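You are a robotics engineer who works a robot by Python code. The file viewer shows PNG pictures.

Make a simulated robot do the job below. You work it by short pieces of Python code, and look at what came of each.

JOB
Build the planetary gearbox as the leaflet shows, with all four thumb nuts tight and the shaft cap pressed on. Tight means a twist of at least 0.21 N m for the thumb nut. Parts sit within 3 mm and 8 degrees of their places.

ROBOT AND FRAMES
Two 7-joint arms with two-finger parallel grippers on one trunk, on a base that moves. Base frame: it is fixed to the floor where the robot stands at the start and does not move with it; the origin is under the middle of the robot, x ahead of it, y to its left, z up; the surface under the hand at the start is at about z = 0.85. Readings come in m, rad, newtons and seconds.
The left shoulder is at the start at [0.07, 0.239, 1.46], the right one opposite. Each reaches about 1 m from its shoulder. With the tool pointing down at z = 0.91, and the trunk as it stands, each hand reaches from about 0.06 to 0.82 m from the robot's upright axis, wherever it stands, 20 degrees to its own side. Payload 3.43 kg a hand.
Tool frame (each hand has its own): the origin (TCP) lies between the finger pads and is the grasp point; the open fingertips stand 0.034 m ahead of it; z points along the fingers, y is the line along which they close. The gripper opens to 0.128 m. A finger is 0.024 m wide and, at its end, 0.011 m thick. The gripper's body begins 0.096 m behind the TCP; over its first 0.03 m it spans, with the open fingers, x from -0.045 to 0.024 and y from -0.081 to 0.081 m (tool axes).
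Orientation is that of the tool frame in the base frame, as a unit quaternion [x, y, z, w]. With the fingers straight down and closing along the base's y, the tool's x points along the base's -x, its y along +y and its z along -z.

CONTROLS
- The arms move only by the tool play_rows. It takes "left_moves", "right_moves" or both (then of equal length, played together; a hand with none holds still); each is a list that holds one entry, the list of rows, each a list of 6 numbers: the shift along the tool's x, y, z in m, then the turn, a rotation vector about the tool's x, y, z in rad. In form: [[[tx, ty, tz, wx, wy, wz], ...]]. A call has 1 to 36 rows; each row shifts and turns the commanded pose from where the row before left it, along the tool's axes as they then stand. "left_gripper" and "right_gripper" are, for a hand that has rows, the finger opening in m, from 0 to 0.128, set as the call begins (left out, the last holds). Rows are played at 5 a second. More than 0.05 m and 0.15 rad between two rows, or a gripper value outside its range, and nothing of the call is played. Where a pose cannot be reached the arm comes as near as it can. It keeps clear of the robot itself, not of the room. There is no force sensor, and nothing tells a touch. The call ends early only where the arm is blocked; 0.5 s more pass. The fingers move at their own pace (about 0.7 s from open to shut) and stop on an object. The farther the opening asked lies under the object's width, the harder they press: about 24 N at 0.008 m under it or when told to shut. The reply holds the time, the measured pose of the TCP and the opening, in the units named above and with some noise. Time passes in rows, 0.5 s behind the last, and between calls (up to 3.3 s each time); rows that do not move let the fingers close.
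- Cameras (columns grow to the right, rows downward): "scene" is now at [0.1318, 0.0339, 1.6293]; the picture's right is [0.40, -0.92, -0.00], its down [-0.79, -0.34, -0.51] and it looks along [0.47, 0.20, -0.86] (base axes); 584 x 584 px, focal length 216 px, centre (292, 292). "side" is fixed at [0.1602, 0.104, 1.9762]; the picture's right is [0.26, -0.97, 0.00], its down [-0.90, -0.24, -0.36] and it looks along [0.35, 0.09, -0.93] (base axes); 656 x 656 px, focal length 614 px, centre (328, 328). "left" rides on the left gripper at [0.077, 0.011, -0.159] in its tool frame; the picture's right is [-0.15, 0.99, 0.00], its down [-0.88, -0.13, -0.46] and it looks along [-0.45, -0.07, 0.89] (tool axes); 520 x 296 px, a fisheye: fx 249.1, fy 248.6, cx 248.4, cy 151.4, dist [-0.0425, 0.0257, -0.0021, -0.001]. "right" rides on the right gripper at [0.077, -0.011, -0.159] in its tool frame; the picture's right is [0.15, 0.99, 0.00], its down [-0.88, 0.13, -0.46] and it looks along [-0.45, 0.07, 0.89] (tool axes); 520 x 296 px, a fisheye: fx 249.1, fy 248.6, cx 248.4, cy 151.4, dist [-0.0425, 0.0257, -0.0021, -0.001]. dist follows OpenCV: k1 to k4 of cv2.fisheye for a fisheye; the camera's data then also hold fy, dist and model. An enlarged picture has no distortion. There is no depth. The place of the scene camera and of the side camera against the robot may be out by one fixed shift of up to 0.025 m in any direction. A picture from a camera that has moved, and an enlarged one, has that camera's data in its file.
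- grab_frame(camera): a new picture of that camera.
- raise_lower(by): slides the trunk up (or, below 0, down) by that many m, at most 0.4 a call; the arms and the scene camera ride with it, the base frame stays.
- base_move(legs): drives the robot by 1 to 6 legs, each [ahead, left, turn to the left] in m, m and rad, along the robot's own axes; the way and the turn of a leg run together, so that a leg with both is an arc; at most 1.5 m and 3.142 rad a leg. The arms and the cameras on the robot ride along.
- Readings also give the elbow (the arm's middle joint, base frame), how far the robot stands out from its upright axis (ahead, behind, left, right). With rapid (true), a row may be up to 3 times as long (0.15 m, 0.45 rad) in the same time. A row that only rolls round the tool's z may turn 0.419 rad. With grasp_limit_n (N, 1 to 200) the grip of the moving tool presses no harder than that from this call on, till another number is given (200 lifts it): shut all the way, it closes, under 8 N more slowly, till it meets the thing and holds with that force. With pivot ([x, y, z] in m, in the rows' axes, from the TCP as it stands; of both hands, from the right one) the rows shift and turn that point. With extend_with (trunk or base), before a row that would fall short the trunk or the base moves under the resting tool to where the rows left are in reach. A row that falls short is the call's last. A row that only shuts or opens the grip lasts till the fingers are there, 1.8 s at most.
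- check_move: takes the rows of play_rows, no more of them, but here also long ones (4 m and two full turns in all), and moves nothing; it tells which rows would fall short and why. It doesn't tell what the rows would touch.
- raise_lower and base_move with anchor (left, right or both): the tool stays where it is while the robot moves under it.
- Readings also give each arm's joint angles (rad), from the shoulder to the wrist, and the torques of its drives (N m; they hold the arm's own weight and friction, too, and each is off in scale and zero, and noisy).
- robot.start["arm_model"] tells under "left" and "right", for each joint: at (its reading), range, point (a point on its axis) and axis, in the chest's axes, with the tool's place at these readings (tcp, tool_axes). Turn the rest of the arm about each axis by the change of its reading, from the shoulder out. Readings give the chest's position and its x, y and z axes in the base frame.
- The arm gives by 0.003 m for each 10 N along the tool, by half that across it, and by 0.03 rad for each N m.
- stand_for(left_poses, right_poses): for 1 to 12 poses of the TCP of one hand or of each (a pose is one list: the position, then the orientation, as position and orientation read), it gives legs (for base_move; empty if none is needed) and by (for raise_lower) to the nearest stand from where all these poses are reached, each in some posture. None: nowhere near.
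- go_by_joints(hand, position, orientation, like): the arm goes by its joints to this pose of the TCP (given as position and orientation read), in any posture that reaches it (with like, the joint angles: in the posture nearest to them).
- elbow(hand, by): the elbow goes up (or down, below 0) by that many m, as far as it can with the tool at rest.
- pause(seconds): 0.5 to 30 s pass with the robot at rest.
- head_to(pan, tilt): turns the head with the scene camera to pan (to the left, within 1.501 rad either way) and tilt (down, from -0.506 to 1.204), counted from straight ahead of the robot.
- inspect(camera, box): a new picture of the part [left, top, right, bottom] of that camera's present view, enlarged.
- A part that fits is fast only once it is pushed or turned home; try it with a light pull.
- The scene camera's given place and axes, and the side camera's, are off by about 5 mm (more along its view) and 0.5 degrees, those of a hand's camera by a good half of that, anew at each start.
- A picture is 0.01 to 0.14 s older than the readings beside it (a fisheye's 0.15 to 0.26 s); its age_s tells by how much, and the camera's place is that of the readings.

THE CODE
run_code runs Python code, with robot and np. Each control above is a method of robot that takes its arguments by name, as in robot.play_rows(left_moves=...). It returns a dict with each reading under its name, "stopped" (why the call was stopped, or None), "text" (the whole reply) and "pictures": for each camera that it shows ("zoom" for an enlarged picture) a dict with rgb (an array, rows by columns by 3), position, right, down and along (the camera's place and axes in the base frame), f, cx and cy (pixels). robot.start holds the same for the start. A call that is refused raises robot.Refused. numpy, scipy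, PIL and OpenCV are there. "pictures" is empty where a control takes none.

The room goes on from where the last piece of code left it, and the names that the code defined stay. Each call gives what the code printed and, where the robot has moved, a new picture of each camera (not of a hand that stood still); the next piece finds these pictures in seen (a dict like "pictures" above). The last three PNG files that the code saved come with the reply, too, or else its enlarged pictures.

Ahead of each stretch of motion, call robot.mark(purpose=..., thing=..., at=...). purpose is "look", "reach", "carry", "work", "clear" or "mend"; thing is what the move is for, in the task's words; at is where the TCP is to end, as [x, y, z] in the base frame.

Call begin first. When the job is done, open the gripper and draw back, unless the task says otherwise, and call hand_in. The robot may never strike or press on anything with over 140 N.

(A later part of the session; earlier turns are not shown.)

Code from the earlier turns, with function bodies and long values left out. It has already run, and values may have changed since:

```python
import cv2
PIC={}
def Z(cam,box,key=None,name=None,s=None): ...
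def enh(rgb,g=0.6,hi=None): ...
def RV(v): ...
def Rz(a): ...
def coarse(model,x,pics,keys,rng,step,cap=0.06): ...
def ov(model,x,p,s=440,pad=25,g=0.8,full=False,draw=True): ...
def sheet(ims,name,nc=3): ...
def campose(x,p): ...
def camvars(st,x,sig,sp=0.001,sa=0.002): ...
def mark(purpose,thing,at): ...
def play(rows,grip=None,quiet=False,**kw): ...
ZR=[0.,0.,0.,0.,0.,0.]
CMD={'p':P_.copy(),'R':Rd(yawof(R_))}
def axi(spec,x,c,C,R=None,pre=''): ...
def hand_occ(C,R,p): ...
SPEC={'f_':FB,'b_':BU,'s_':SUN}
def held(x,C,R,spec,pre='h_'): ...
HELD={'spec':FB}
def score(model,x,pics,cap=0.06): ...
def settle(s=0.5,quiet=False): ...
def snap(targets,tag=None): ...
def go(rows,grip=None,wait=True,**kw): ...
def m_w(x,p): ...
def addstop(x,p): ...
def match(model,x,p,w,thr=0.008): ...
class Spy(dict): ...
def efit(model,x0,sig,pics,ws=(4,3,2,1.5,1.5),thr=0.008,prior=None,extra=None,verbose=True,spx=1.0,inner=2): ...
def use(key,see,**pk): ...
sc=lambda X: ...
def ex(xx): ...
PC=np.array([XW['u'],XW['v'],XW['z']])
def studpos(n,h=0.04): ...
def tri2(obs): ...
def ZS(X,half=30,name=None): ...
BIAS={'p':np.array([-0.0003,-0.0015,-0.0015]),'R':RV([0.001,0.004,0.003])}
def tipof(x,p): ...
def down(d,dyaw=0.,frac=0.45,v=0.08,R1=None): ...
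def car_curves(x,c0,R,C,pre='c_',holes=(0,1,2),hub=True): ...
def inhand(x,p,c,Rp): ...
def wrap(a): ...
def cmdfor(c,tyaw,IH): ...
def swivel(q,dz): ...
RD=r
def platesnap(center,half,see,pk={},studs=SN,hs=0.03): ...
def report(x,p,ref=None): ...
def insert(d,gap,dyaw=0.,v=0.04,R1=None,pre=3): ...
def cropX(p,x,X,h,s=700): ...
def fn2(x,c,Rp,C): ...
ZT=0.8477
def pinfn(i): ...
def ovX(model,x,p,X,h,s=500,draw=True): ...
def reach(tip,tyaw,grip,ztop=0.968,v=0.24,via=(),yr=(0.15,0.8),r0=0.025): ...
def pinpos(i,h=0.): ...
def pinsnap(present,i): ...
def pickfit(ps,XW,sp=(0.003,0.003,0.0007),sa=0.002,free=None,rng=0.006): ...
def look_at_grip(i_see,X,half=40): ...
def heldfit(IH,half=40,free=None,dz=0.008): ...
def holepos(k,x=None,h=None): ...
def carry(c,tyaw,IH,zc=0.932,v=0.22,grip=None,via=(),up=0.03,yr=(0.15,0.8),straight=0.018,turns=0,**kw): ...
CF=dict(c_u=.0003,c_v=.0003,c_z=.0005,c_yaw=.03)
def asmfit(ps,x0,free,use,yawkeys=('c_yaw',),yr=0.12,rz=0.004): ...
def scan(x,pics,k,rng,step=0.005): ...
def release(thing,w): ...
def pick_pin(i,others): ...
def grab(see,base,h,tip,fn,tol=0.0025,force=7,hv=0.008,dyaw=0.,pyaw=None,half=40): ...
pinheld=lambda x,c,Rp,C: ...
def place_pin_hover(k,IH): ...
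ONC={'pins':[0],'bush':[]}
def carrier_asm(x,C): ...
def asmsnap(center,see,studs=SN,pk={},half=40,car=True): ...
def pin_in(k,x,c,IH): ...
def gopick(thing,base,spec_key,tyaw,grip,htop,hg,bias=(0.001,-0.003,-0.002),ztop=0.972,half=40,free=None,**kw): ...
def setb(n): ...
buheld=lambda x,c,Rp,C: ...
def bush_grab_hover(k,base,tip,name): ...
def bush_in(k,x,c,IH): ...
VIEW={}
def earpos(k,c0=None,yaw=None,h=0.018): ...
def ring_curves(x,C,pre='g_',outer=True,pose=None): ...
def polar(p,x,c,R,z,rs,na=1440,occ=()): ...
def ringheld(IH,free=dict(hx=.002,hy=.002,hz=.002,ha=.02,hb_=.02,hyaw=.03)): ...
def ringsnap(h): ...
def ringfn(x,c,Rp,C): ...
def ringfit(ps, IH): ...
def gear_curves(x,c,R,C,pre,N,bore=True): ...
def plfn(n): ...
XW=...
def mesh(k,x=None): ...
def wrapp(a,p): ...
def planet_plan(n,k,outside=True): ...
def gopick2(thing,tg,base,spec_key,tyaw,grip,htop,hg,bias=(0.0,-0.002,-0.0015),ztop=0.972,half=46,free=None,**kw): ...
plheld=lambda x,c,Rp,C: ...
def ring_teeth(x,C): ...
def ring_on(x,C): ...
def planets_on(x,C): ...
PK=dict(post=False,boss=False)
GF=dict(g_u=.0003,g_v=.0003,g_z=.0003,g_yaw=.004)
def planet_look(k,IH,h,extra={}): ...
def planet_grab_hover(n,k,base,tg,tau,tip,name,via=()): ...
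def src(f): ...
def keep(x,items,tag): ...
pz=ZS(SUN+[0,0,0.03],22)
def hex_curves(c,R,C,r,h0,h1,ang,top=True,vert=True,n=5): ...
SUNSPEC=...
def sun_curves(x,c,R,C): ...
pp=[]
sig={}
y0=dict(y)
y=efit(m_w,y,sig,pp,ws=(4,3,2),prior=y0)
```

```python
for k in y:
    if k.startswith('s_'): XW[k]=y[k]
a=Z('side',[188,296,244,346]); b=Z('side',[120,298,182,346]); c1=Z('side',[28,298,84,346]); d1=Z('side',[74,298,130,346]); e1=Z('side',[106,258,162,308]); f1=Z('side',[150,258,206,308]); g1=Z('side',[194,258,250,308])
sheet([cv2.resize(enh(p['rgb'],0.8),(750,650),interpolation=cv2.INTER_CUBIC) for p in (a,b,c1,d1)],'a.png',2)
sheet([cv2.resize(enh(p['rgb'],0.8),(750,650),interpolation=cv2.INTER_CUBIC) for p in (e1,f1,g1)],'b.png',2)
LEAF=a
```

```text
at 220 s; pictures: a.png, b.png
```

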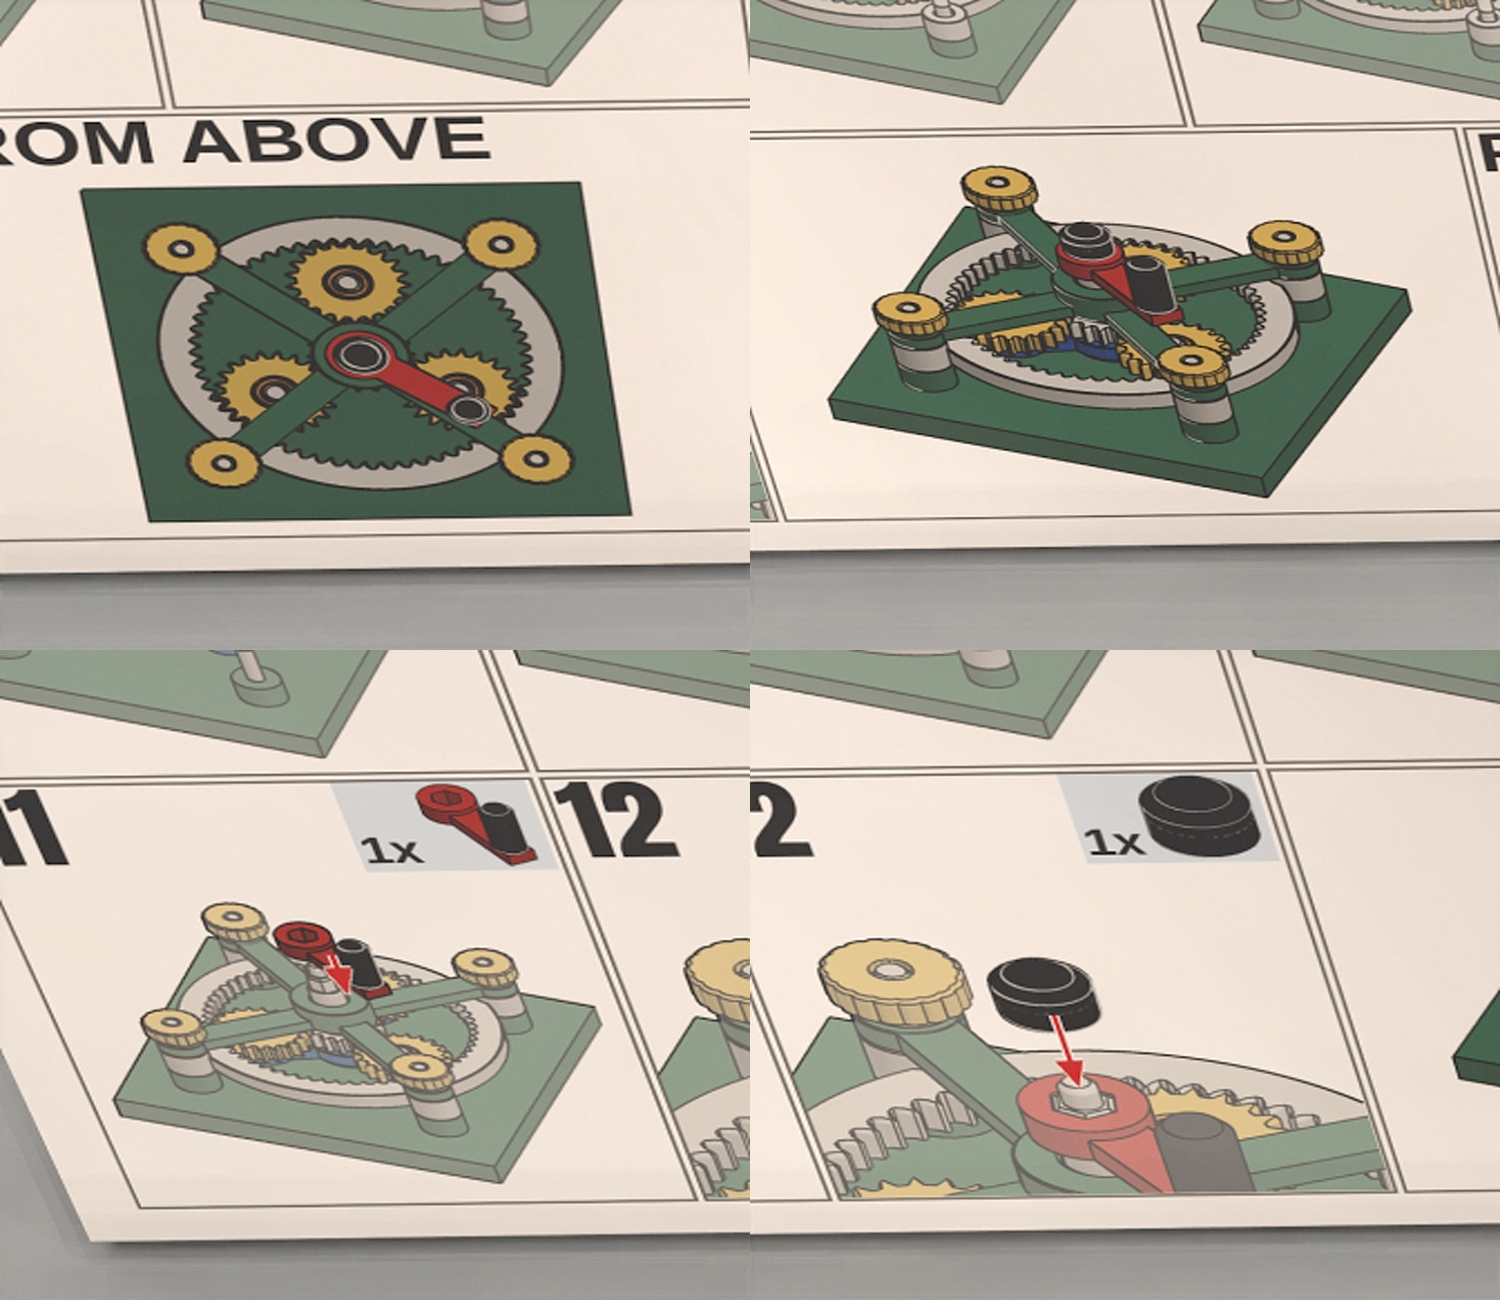

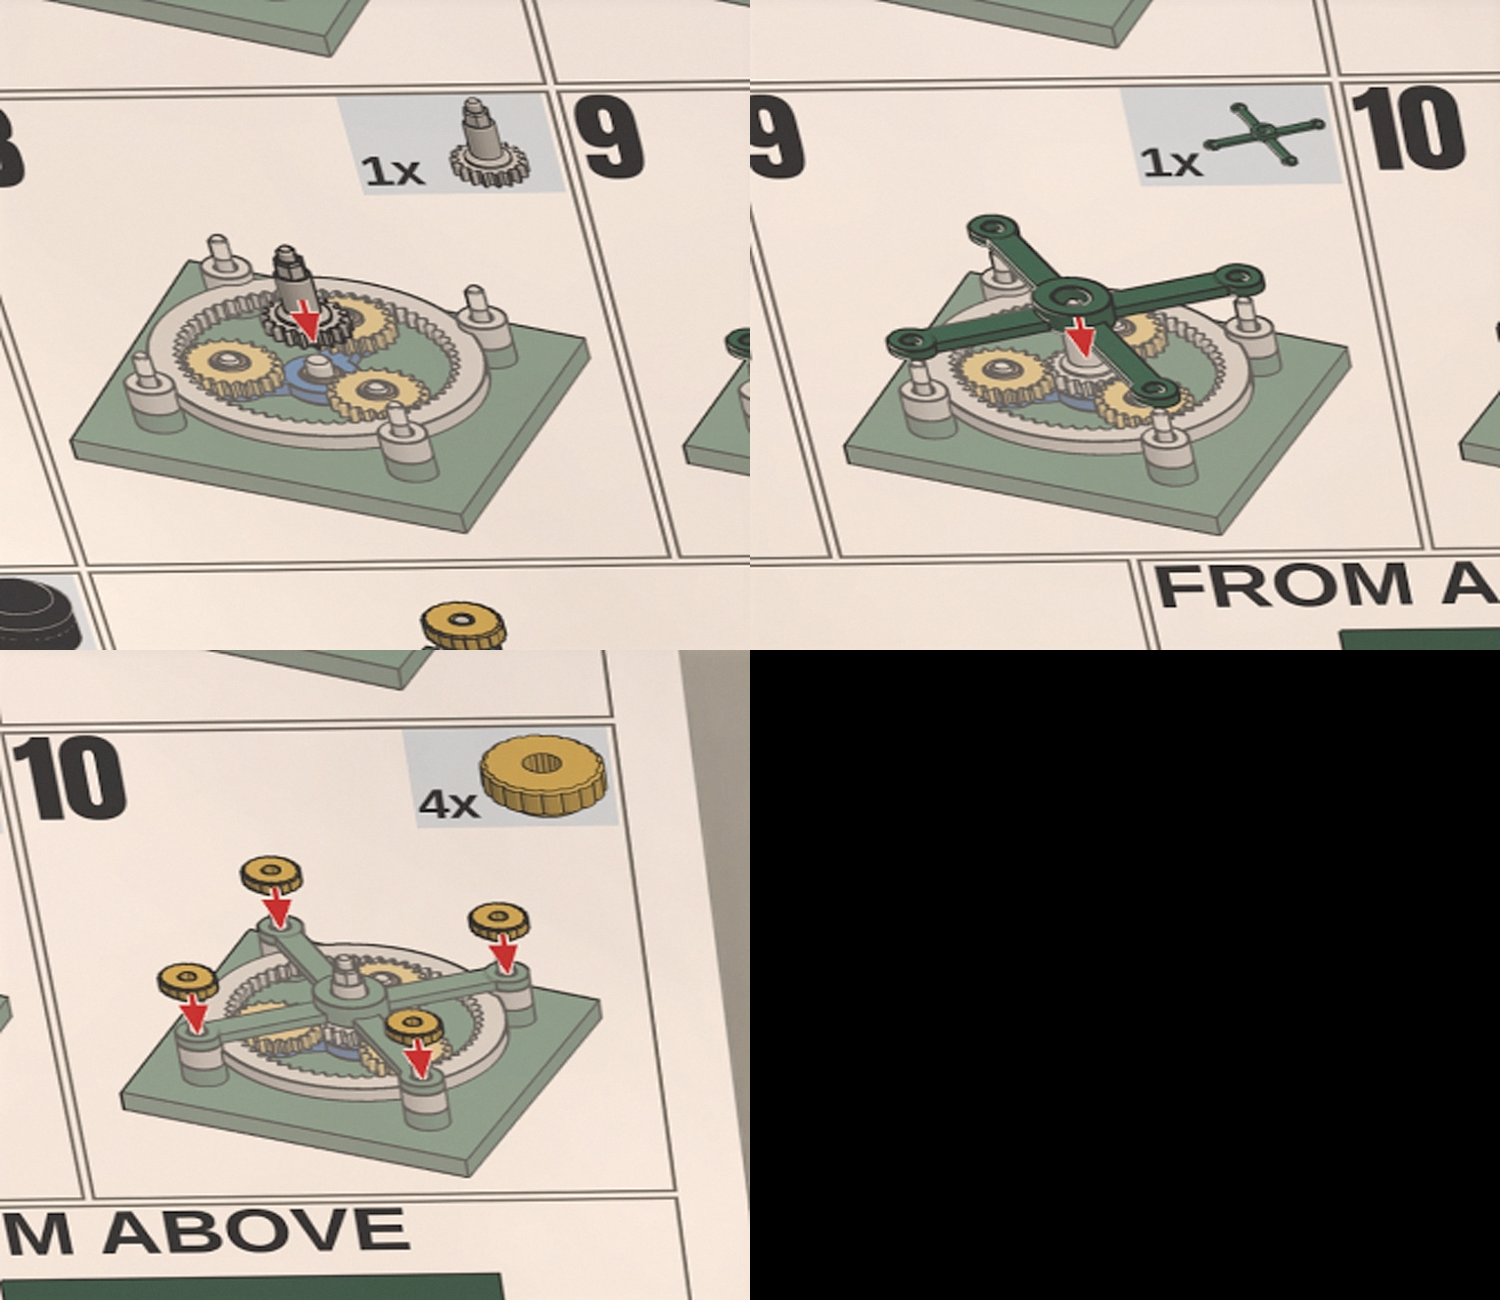

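```python
ONC['pl']=[2,0,1]
def sunphase(x):
    out=[]
    for k in range(3):
        th=x['c_yaw']+k*2*np.pi/3; out.append(th+(21*(th+np.pi-x['la%d'%k])-np.pi)/18)
    TS=2*np.pi/18; ref=np.radians(23); return np.array([ref+wrapp(o-ref,TS) for o in out])
print(np.degrees(sunphase(XW)))
XW['s_ax']=-np.radians(9)
r=release('planet gear 3',0.0487); print(RD['right_opening'])
SUN=np.array([XW['s_u'],XW['s_v'],ZT])
ps,x,tip=gopick2('sun gear',SUN,SUN,'S',np.radians(-16),None,0.028,0.022,ztop=0.98,half=62,free={'s_yaw':0.01,'s_ax':0.05})
```

```text
[22.908  23.9537 22.1173]
0.0486
rows 14 elbow min v -0.423 min z 1.221 end [ 0.529 -0.237  1.221] q [ 0.73  0.8  -0.68  1.    1.   -1.44  0.52]
t 224.5 cmd [ 0.8599 -0.1791  0.9232] read-cmd mm [ 1.  -0.8 -1.3] yaw -16.0 rot mrad [-1.  3. -1.] open 0.0486
   elbow [ 0.526 -0.236  1.223] chest z 1.4395 q [0.723, 0.801, -0.684, 1.016, 1.002, -1.438, 0.532] tau [20.35, 15.55, 7.89, 4.37, -0.03, -0.08, -0.06]
fit n 233 rms 0.35 score 0.87 cam [-0.1, 2.0, -0.9, -2.6, -0.7, 0.4] s_yaw=119.56 s_ax=-150.68
tip - target [-0.022   1.5507 39.206 ] yaw err deg 0.023118676784428846
at 225 s; pictures: scene, right, side, a.png
```

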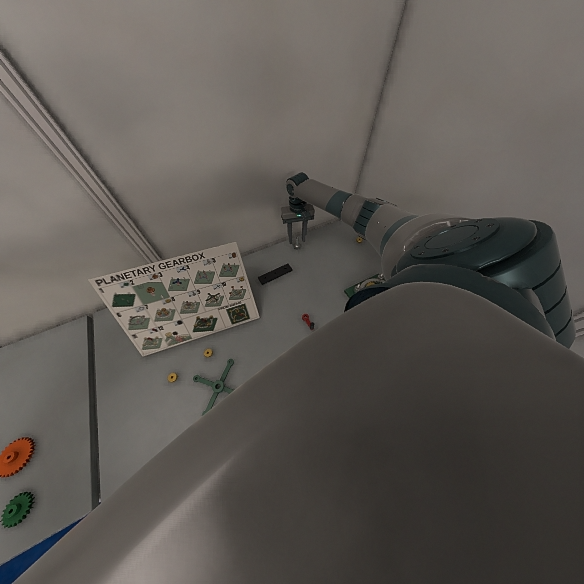

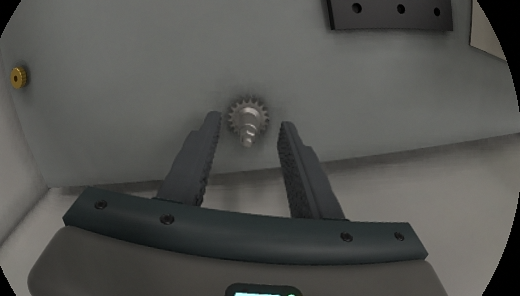

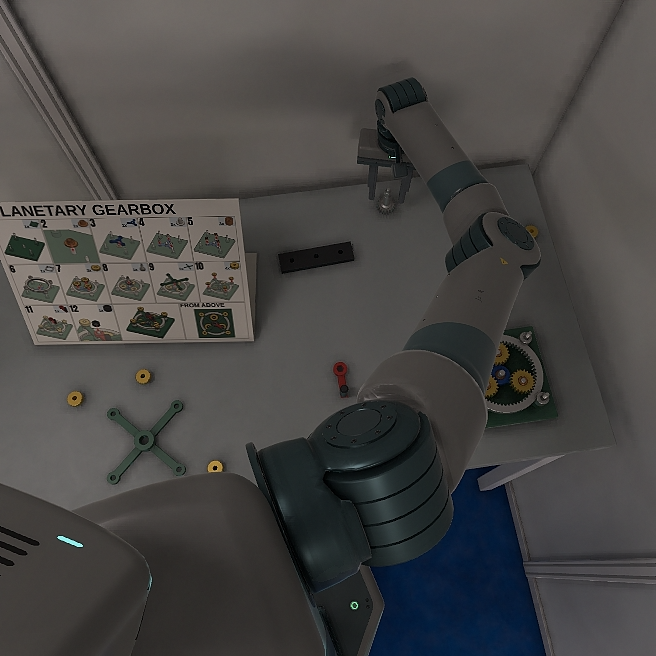

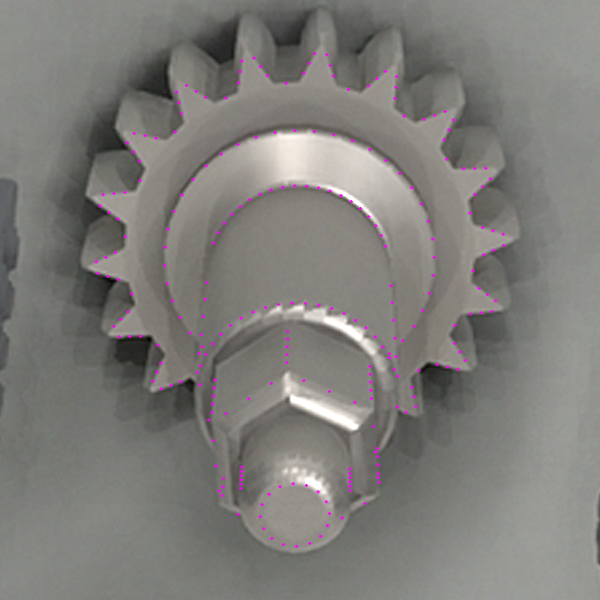

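```python
vv=keep(x,[('nut1',[0.7534,-0.464,ZT+0.007],18)],'e')
XW['s_ax']=-np.radians(9.5)
r=go(down(SUN+[0,0,0.022]-tip+[0,0.0002,0]),grip=0.028)
ps=snap([(SUN+[0,0,.03],62)]); ps[0]['see']=['S']; x=pickfit(ps,XW,sp=(.002,.002,.0015),sa=0.003,free={'s_yaw':0.01},rng=0.003); tip,Rt=tipof(x,ps[0]); print('tip - part',(tip-SUN)*1e3)
a=ov(m_w,x,ps[0],600,pad=20)
assert np.linalg.norm((tip-SUN)[:2])<0.002 and score(m_w,x,ps)>0.75
BIAS['p']=tip+[0,0,0.034]-CMD['p']; IH=inhand(x,ps[0],SUN,Rz(x['s_yaw'])); print(IH); IH['hy']=0.; HELD['fn']=sun_curves
r=play([ZR],grip=0.0,grasp_limit_n=7)
IH,b=heldfit(IH,half=62,free=dict(hx=.002,hy=.002,hz=.001,ha=.01,hb_=.01,hyaw=.04),dz=0.03); sheet([a,b],'a.png')
```

```text
rows 3 elbow min v -0.237 min z 1.216 end [ 0.53  -0.231  1.216] q [ 0.72  0.78 -0.69  0.97  1.   -1.4   0.51]
t 226.1 cmd [ 0.86   -0.1804  0.906 ] read-cmd mm [ 0.  -1.6 -1.3] yaw -16.0 rot mrad [-1.  4. -1.] open 0.0280
   elbow [ 0.53  -0.232  1.216] chest z 1.4395 q [0.721, 0.78, -0.688, 0.96, 0.993, -1.405, 0.504] tau [20.89, 14.89, 7.29, 4.93, -0.02, -0.14, -0.06]
fit n 195 rms 0.38 score 0.87 cam [0.9, -0.1, -0.4, -3.7, 0.3, 0.2] s_yaw=120.05
tip - part [ 0.8057 -0.5857 21.6238]
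{'hx': np.float64(0.0009044251515965054), 'hy': np.float64(0.00041062066507382213), 'hz': np.float64(0.05562396650505547), 'ha': np.float64(-0.003214360596223997), 'hb_': np.float64(-0.0014530617251058851), 'hyaw': np.float64(0.39909682333968166)}
t 227.6 cmd [ 0.86   -0.1804  0.906 ] read-cmd mm [-0.  -1.5 -0.9] yaw -16.0 rot mrad [-5. -2. -1.] open 0.0156
   elbow [ 0.529 -0.231  1.217] chest z 1.4395 q [0.716, 0.782, -0.688, 0.969, 0.99, -1.401, 0.51] tau [21.44, 14.07, 7.46, 4.58, -0.07, 0.09, -0.07]
n 146 rms 0.43 hx=1.30(0.16) hy=-0.08(0.10) hz=54.79(0.57) ha=-1.11(1.78) hb_=-4.98(2.58) hyaw=398.09(4.43)
score 0.87
Traceback (most recent call last):
  File "code106", line 9, in <module>
    IH,b=heldfit(IH,half=62,free=dict(hx=.002,hy=.002,hz=.001,ha=.01,hb_=.01,hyaw=.04),dz=0.03); sheet([a,b],'a.png')
                                                                                                 ~~~~~^^^^^^^^^^^^^^^
ValueError: all the input array dimensions except for the concatenation axis must match exactly, but along dimension 0, the array at index 0 has size 600 and the array at index 1 has size 520
at 228 s; pictures: scene, right, side, 705_zoom.png, 710_zoom.png, 713_zoom.png
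```

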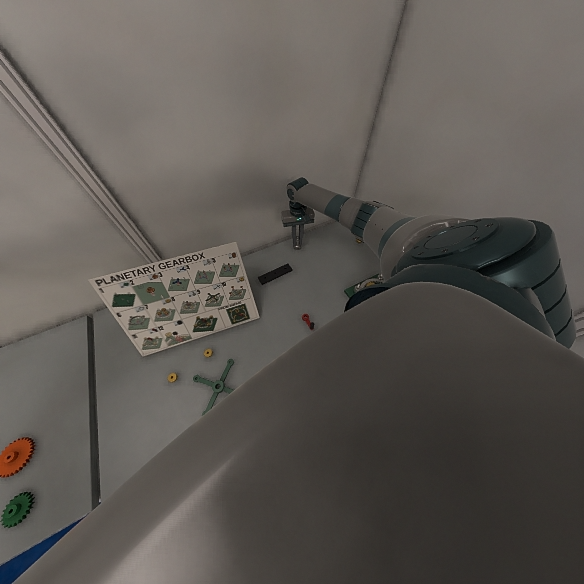

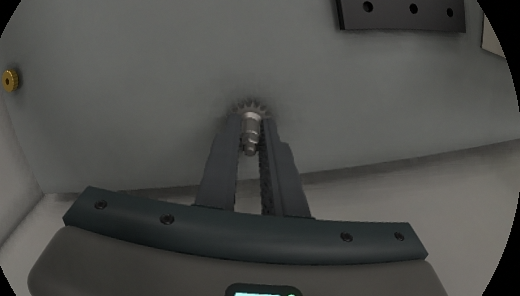

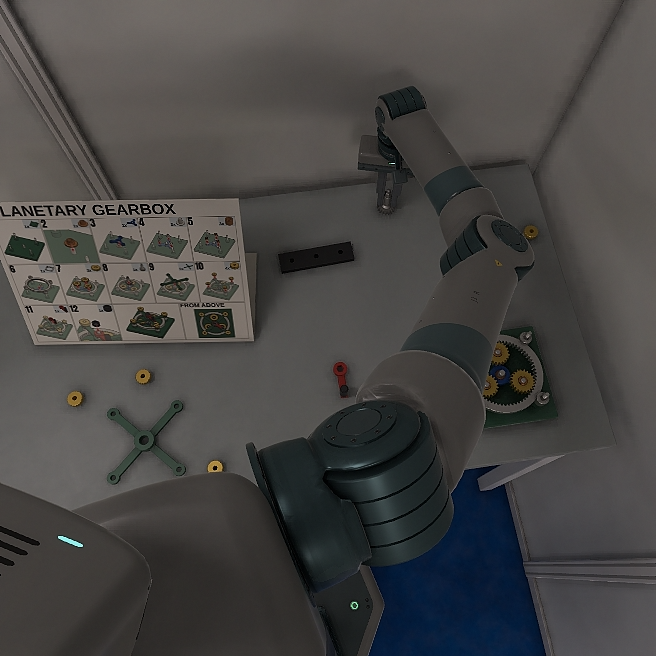

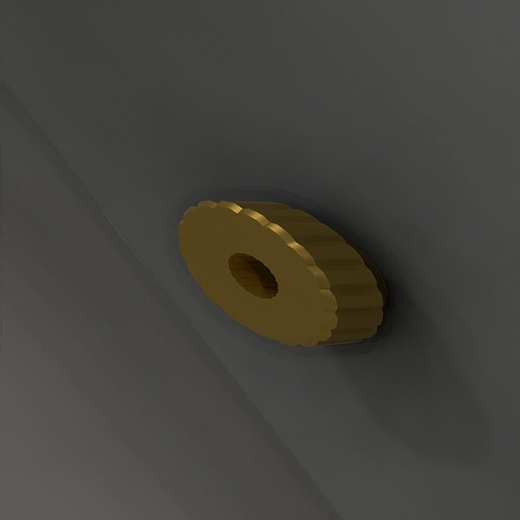

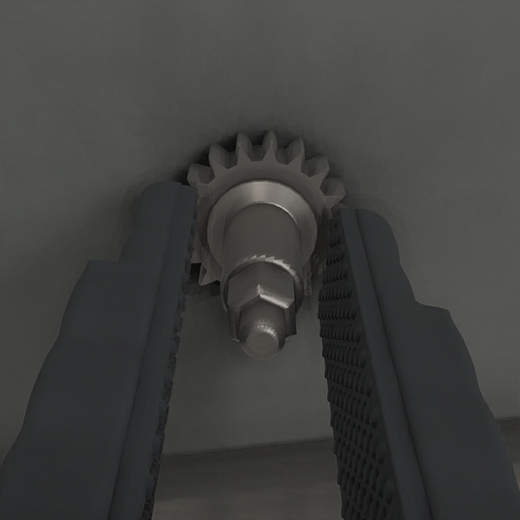

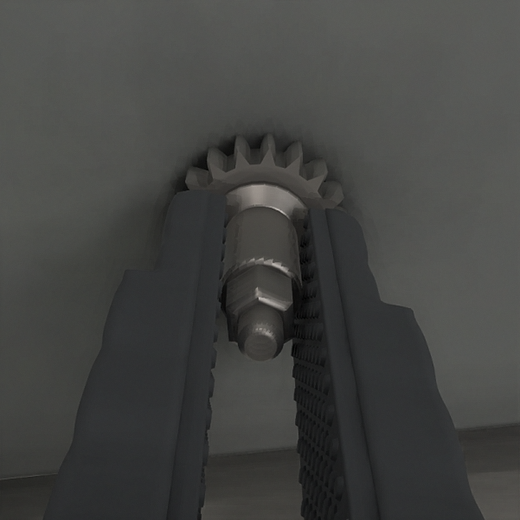

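```python
IH['hz']=0.0553; IH['hx']=0.0011
SEAT=PC+[0,0,0.0152]
mark('carry','sun gear',SEAT+[0,0,IH['hz']])
BIAS['p']=np.array([0.0003,-0.0028,-0.002]); BIAS['R']=RV([0.001,0.002,0.0])
ty=np.mean(sunphase(XW))-IH['hyaw']
r=carry(SEAT+[0,0,0.0185],ty,IH,zc=0.936,grasp_limit_n=20,straight=0.01)
def sun_look(IH,h):
    ps=asmsnap(PC+[0,0,h],['P','c_','G','L','H'],pk=PK,half=55)
    lf={}
    for j in ONC['pl']: lf.update({'la%d'%j:0.05,'lz%d'%j:0.0005})
    x=asmfit(ps,dict(XW,**IH),dict(hx=.001,hy=.0005,hz=.0007,ha=.008,hb_=.01,hyaw=.02,**CF,**GF,**lf),ps[2:],yr=0.06)
    c,Rp,t_,Rt_=report(x,ps[0],SEAT); sp_=sunphase(x); e=np.mean(sp_)-np.arctan2(Rp[1,0],Rp[0,0])
    print('  carrier %.2f deg; phases'%np.degrees(x['c_yaw']),np.degrees(sp_).round(1),'sun must turn by %.2f deg'%(np.degrees(e)))
    sheet([ov(m_w,x,p,700,full=True) for p in ps[:2]],'a.png'); return ps,x,c,e,t_,Rt_
ps,x,c,e,t_,Rt_=sun_look(IH,0.045)
```

```text
rows 14 elbow min v -0.420 min z 1.219 end [ 0.367 -0.417  1.505] q [-0.12  1.8  -1.08  2.07  0.95 -0.44  1.03]
t 231.5 cmd [ 0.4599 -0.3194  0.9562] read-cmd mm [-0.2 -2.4 -2. ] yaw 0.2 rot mrad [ 4. -1. -3.] open 0.0152
   elbow [ 0.362 -0.419  1.503] chest z 1.44 q [-0.084, 1.789, -1.105, 2.068, 0.977, -0.447, 1.005] tau [4.41, 25.72, 4.37, 1.65, -0.06, -0.02, -0.05]
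fit n 1257 rms 0.51 scores [0.922, 0.922, 0.922] cam [-0.6, 0.5, -1.1, -1.7, -2.0, 0.1] 
  all: n 4149 rms 0.44 score 0.95 hx=0.98 hy=-0.04 hz=54.92 ha=-1.61 hb_=-10.87 hyaw=397.55 c_u=458.48 c_v=-321.52 c_z=870.73 c_yaw=-21.46 g_u=458.62 g_v=-321.74 g_z=880.96 g_yaw=4.09 la2=-76.78 lz2=-0.86 la0=220.62 lz0=-0.64 la1=-103.10 lz1=-0.37
s138 tool yaw 0.14 tilt [ 1.4 -1.1] | part - ref mm [-0.49  0.59 18.64] part axis [-12.   -3.1] part yaw 22.92 | tcp-cmd [-0.5 -2.3 -2.2]
  carrier -1.23 deg; phases [22.6 24.2 22.5] sun must turn by 0.18 deg
at 231 s; pictures: scene, right, side, a.png
```

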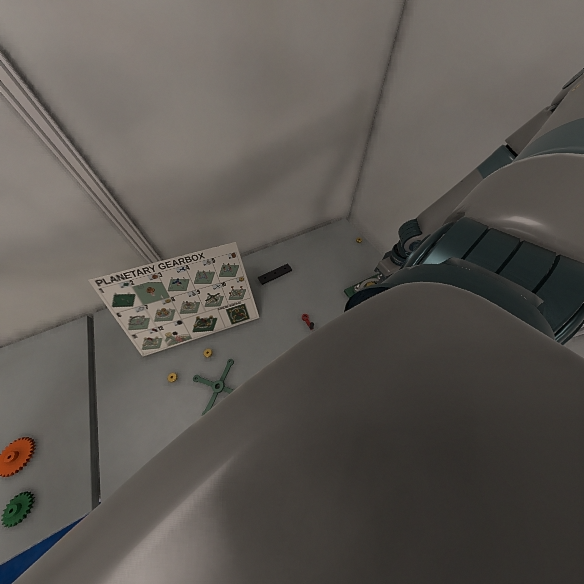

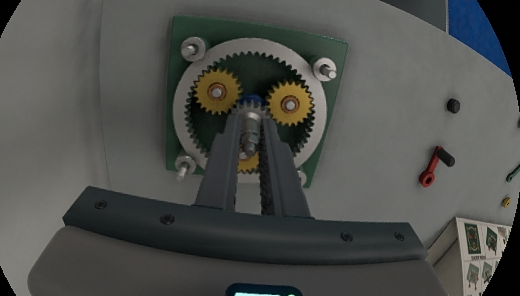

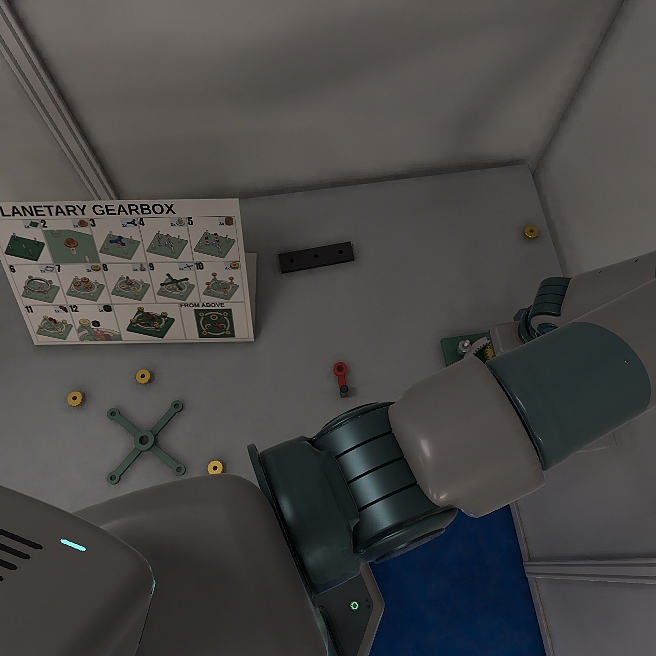

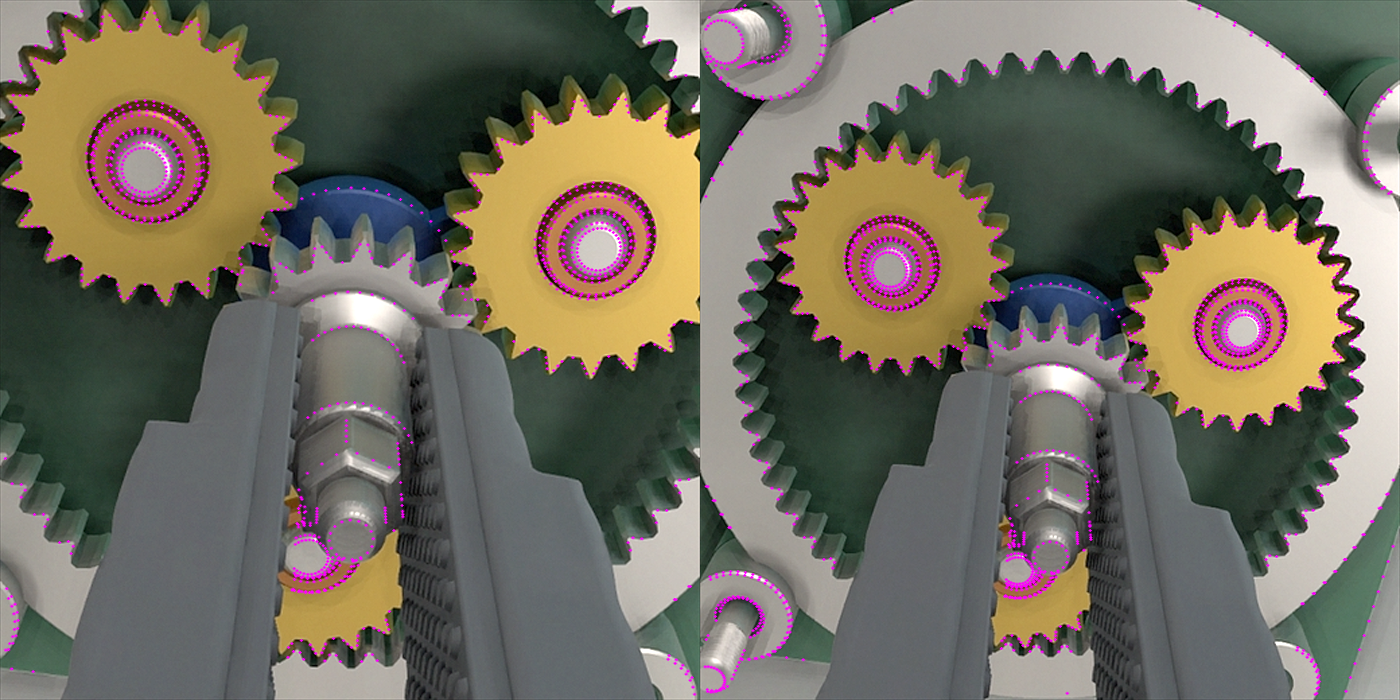

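```python
for k in ('c_yaw','la2','la0','la1'): XW[k]=x[k]
IH={k:x[k] for k in IH}
d=np.array([0.0003,-0.0004,-0.0185])
r=go(insert(d,0.005,dyaw=0,v=0.015))
ps,x,c,e,t_,Rt_=sun_look(IH,0.03)
```

```text
rows 8 elbow min v -0.424 min z 1.483 end [ 0.362 -0.424  1.483] q [-0.09  1.74 -1.1   2.03  0.96 -0.46  1.  ]
t 233.9 cmd [ 0.4602 -0.3198  0.9377] read-cmd mm [-0.9 -1.6  0.1] yaw 0.2 rot mrad [ 2. -0. -3.] open 0.0152
   elbow [ 0.362 -0.419  1.487] chest z 1.44 q [-0.089, 1.745, -1.098, 2.032, 0.97, -0.459, 0.995] tau [4.43, 25.86, 5.56, 1.61, -0.19, 0.26, -0.13]
fit n 1022 rms 0.48 scores [0.89, 0.89, 0.801] cam [0.2, 0.2, 0.5, -0.8, 0.6, -0.3] 
  all: n 3865 rms 0.48 score 0.95 hx=1.02 hy=-0.03 hz=54.75 ha=-1.21 hb_=-10.07 hyaw=396.33 c_u=458.46 c_v=-321.77 c_z=870.83 c_yaw=-20.92 g_u=458.71 g_v=-321.88 g_z=880.67 g_yaw=5.88 la2=-97.58 lz2=-0.21 la0=207.04 lz0=-0.02 la1=-94.04 lz1=-0.26
s140 tool yaw 0.23 tilt [1.7 0.9] | part - ref mm [ 0.18 -0.04  1.35] part axis [-9.1 -2.9] part yaw 22.94 | tcp-cmd [ 0.  -2.5 -1.2]
  carrier -1.20 deg; phases [23.6 23.7 23.9] sun must turn by 0.79 deg
at 234 s; pictures: scene, right, side, a.png
```

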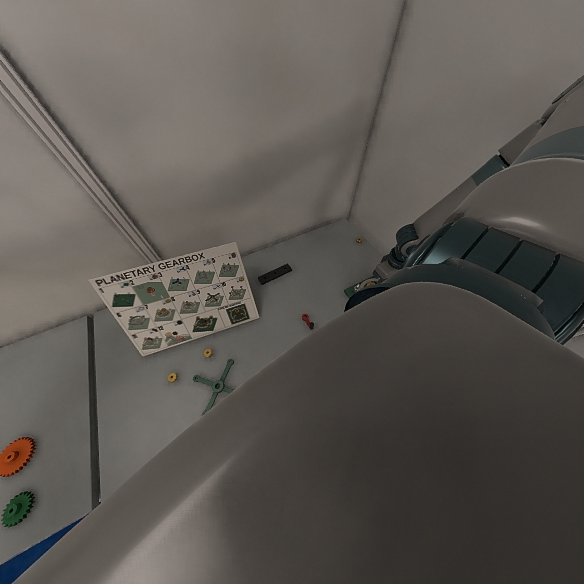

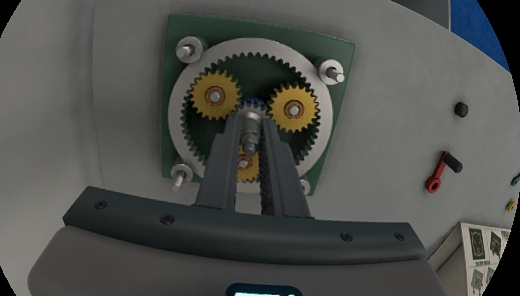

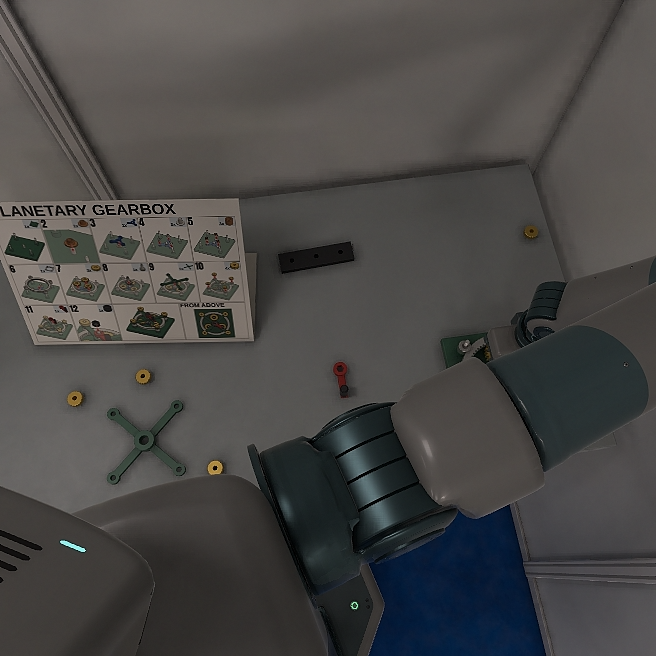

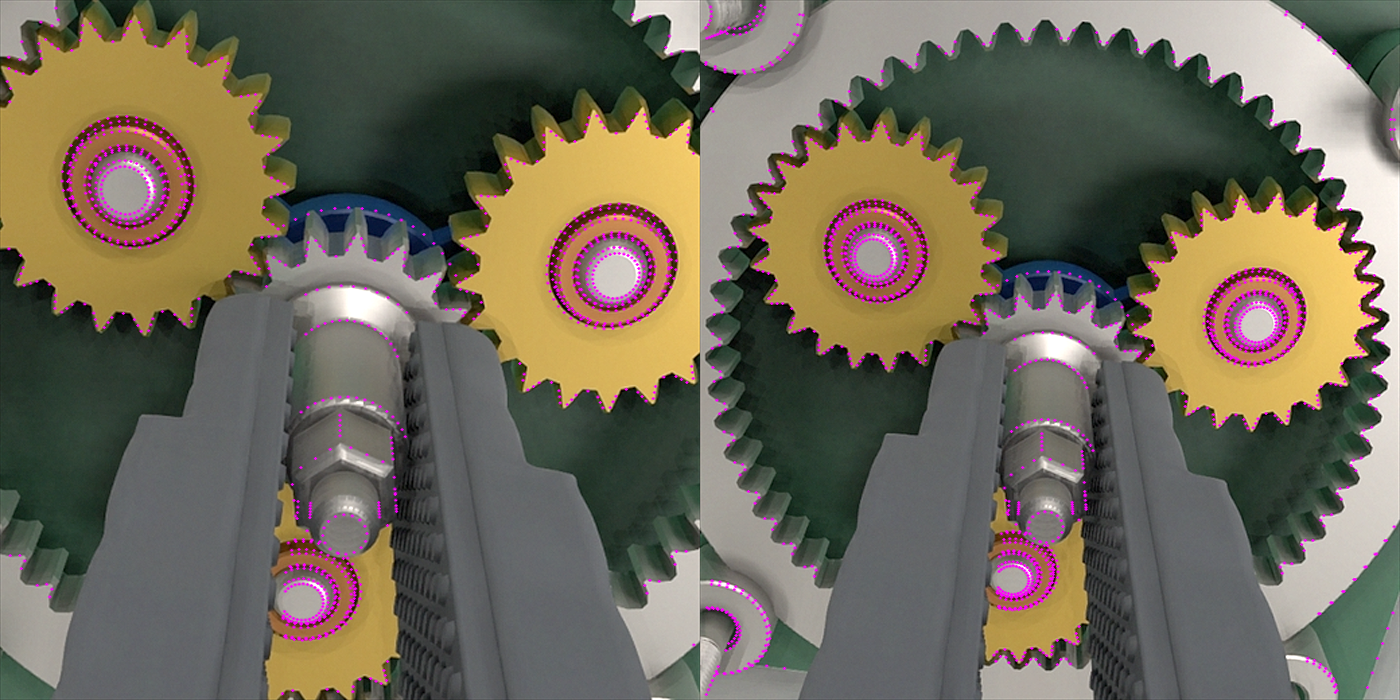

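```python
c_,Rp=held(x,*campose(x,ps[0]),None)
for k in ('c_yaw','la2','la0','la1'): XW[k]=x[k]
XW.update(s_u=PC[0],s_v=PC[1],s_z=SEAT[2]+0.0005,s_yaw=np.arctan2(Rp[1,0],Rp[0,0]),s_a=0.,s_b=0.)
SPEC['S']=lambda x,C: sun_curves(x,[x['s_u'],x['s_v'],x['s_z']],RV([x['s_a'],x['s_b'],0])@Rz(x['s_yaw']),C)
r=release('sun gear',0.052); settle(quiet=True)
ps=asmsnap(PC+[0,0,0.04],['P','c_','G','L','S'],pk=PK,half=55)
lf={}
for j in ONC['pl']: lf.update({'la%d'%j:0.05,'lz%d'%j:0.0005})
SF=dict(s_u=.0005,s_v=.0005,s_z=.0015,s_yaw=.03,s_a=.01,s_b=.01)
x=asmfit(ps,XW,dict(**SF,**CF,**GF,**lf),ps[2:],yr=0.03)
print('sun above plate',(x['s_z']-PC[2])*1e3,'planet',(x['c_z']+x['c_h']+0.002+np.mean([x['lz%d'%j] for j in range(3)])-PC[2])*1e3)
pz=ZS([0.4331,0.335,ZT+0.01],52); PIC['side_sp']=pz
sheet([ov(m_w,x,ps[0],700,full=True),cv2.resize(enh(pz['rgb'],0.8),(700,700))],'a.png')
```

```text
fit n 892 rms 0.49 scores [0.907, 0.906, 0.906] cam [1.0, -0.3, 0.5, 1.1, 2.3, -0.2] 
  all: n 4178 rms 0.46 score 0.95 s_u=459.38 s_v=-322.51 s_z=880.94 s_yaw=401.03 s_a=2.33 s_b=-0.86 c_u=458.73 c_v=-322.04 c_z=870.78 c_yaw=-22.68 g_u=458.89 g_v=-322.11 g_z=880.82 g_yaw=5.32 la2=-97.72 lz2=-0.14 la0=214.25 lz0=0.07 la1=-99.85 lz1=-0.20
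sun above plate 15.712509824670985 planet 16.344358240014234
at 235 s; pictures: scene, right, side, a.png
```

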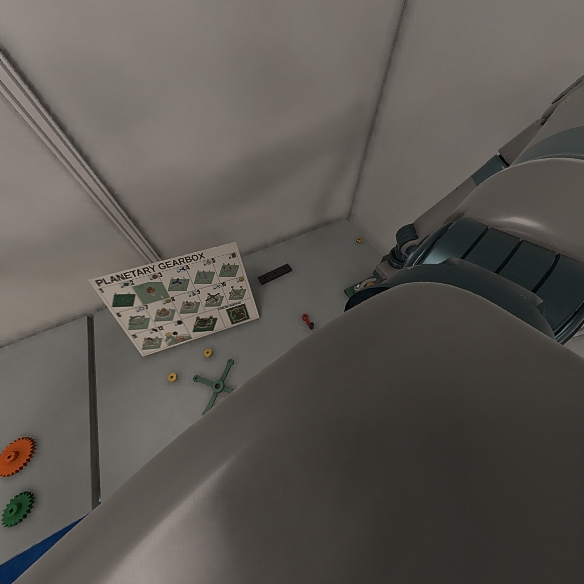

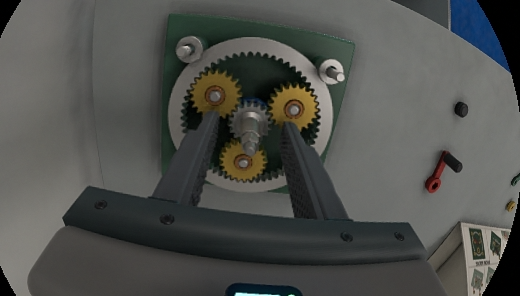

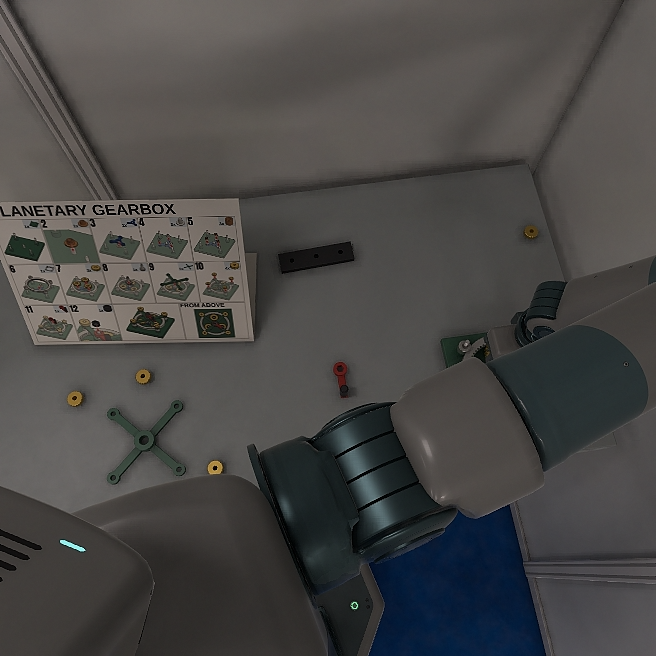

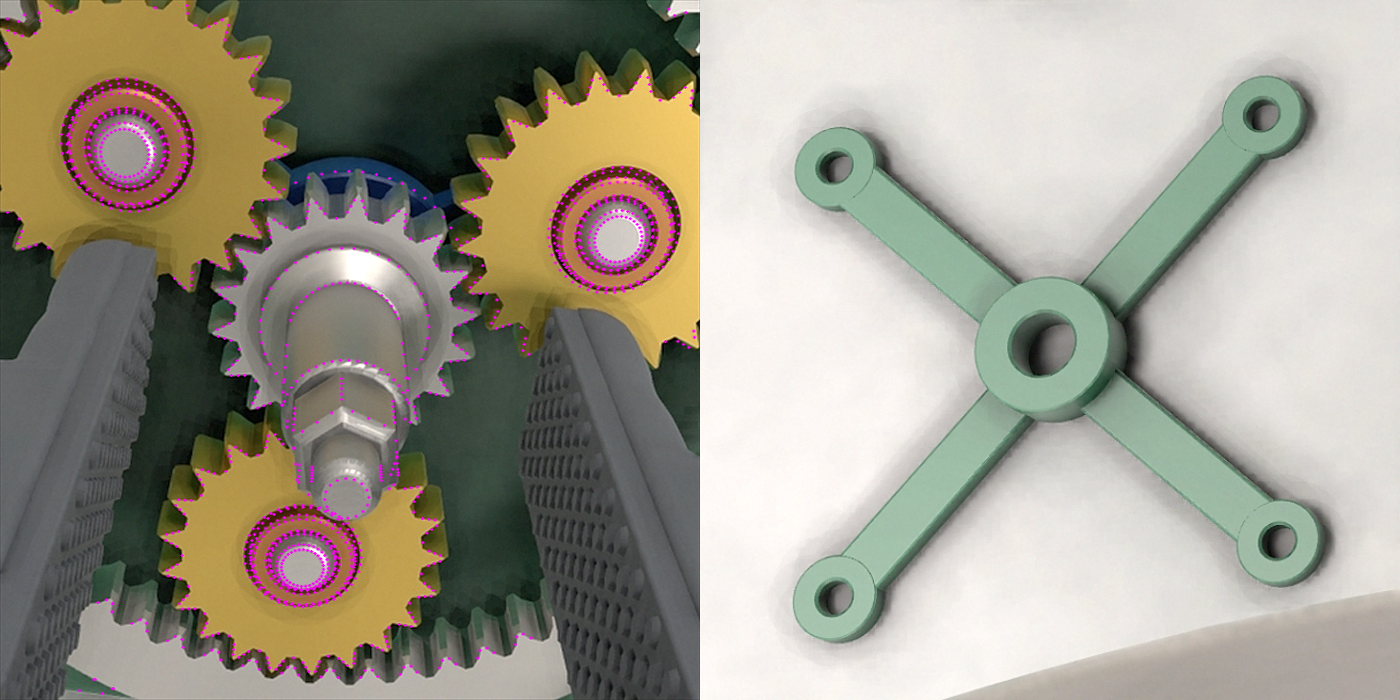

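```python
for k in ('c_yaw','la2','la0','la1','s_z','s_yaw','c_z'): XW[k]=x[k]
def seg(A,B,n=8,t0=0.0,t1=1.0):
    A=np.asarray(A,float);B=np.asarray(B,float); t=np.linspace(t0,t1,n)[:,None]; return A+t*(B-A),np.tile((B-A)/np.linalg.norm(B-A),(n,1))
def spider_curves(x,c,R,C):
    c=np.asarray(c,float)
    cs,occ=axi([('c','rh','h'),('c','ri2','h'),('c','ri',('h',-0.0008)),('o',('rh',0.0003),0,('h',-0.0012))],x,c,C,R,'k_')
    for j in range(4):
        a=np.pi/4+j*np.pi/2; er=np.array([np.cos(a),np.sin(a),0]); et=np.array([-np.sin(a),np.cos(a),0])
        a_,b_=axi([('c','re','he',28),('c','rs2','he',20),('c','rs',('he',-0.0008),16),('o',('re',-0.0005),0,('he',-0.0012))],x,c+R@(er*x['k_R']),C,R,'k_'); cs+=a_; occ+=b_
        for s in (1,-1):
            P,T=seg(er*0.021+et*s*x['k_w']+[0,0,x['k_he']],er*0.069+et*s*x['k_w']+[0,0,x['k_he']],10); cs.append((c+P@R.T,T@R.T))
    return cs,occ
SPEC['K']=lambda x,C: spider_curves(x,[x['k_u'],x['k_v'],x['k_z']],RV([x['k_a'],x['k_b'],0])@Rz(x['k_yaw']),C)
XW.update(k_u=0.4331,k_v=0.335,k_z=ZT,k_a=0.,k_b=0.,k_yaw=-0.02,k_rh=0.0168,k_h=0.0176,k_ri=0.0082,k_ri2=0.009,k_re=0.0098,k_he=0.008,k_rs=0.0043,k_rs2=0.0051,k_R=0.082,k_w=0.0057)
pp=[]
for i,p in enumerate((pz,VIEW['sp_b'],VIEW['sp_c'])):
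    q=dict(p); q['see']=['K']; q['stop']='w%d'%i; q['open']=0.045; pp.append(q)
q=dict(VIEW['spFR_c']); q['see']=['K']; q['stop']='w2'; pp.append(q)
y=dict(XW); sig={}
for i in range(3): camvars('w%d'%i,y,sig,0.001,0.002)
y=coarse(m_w,y,pp[:1],['k_u','k_v'],[.003,.003],[.0003,.0003]); y=scan(y,pp[:1],'k_yaw',0.03,0.002); y0=dict(y)
for i in (1,2): y=coarse(m_w,y,[pp[i]],['w%d_x'%i,'w%d_z'%i],[.004,.004],[.0003,.0003]); print([round(y['w%d_%s'%(i,a)]*1e3,1) for a in 'xyz'])
sig.update(k_u=.002,k_v=.002,k_yaw=.02,k_rh=.001,k_h=.001,k_ri=.0005,k_ri2=.0005,k_re=.001,k_he=.0005,k_rs=.0004,k_rs2=.0004,k_w=.001)
y=efit(m_w,y,sig,pp,ws=(5,4,3,2),prior=y0)
sheet([ov(m_w,y,q,700,pad=20) for q in pp],'a.png',2)
```

```text
[np.float64(-0.4), 0.0, np.float64(0.2)]
[np.float64(-4.0), 0.0, np.float64(1.4)]
n 1439 rms 0.49 w0_x=0.37(0.85) w0_y=-0.07(0.84) w0_z=-0.44(0.64) w0_a=-1.02(0.84) w0_b=-0.57(0.85) w0_c=-1.88(1.20) w1_x=0.46(0.68) w1_y=-1.37(0.65) w1_z=0.86(0.50) w1_a=-1.44(0.98) w1_b=0.17(1.06) w1_c=-0.90(1.29) w2_x=-1.11(0.66) w2_y=1.82(0.64) w2_z=-0.39(0.41) w2_a=-3.40(0.77) w2_b=1.31(0.92) w2_c=3.16(1.26) k_u=434.23(0.68) k_v=333.47(0.64) k_yaw=-17.77(1.21) k_rh=17.76(0.04) k_h=17.90(0.37) k_ri=8.51(0.05) k_ri2=8.46(0.05) k_re=10.82(0.02) k_he=7.92(0.37) k_rs=4.57(0.03) k_rs2=4.56(0.03) k_w=6.59(0.03)
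at 235 s; pictures: a.png
```

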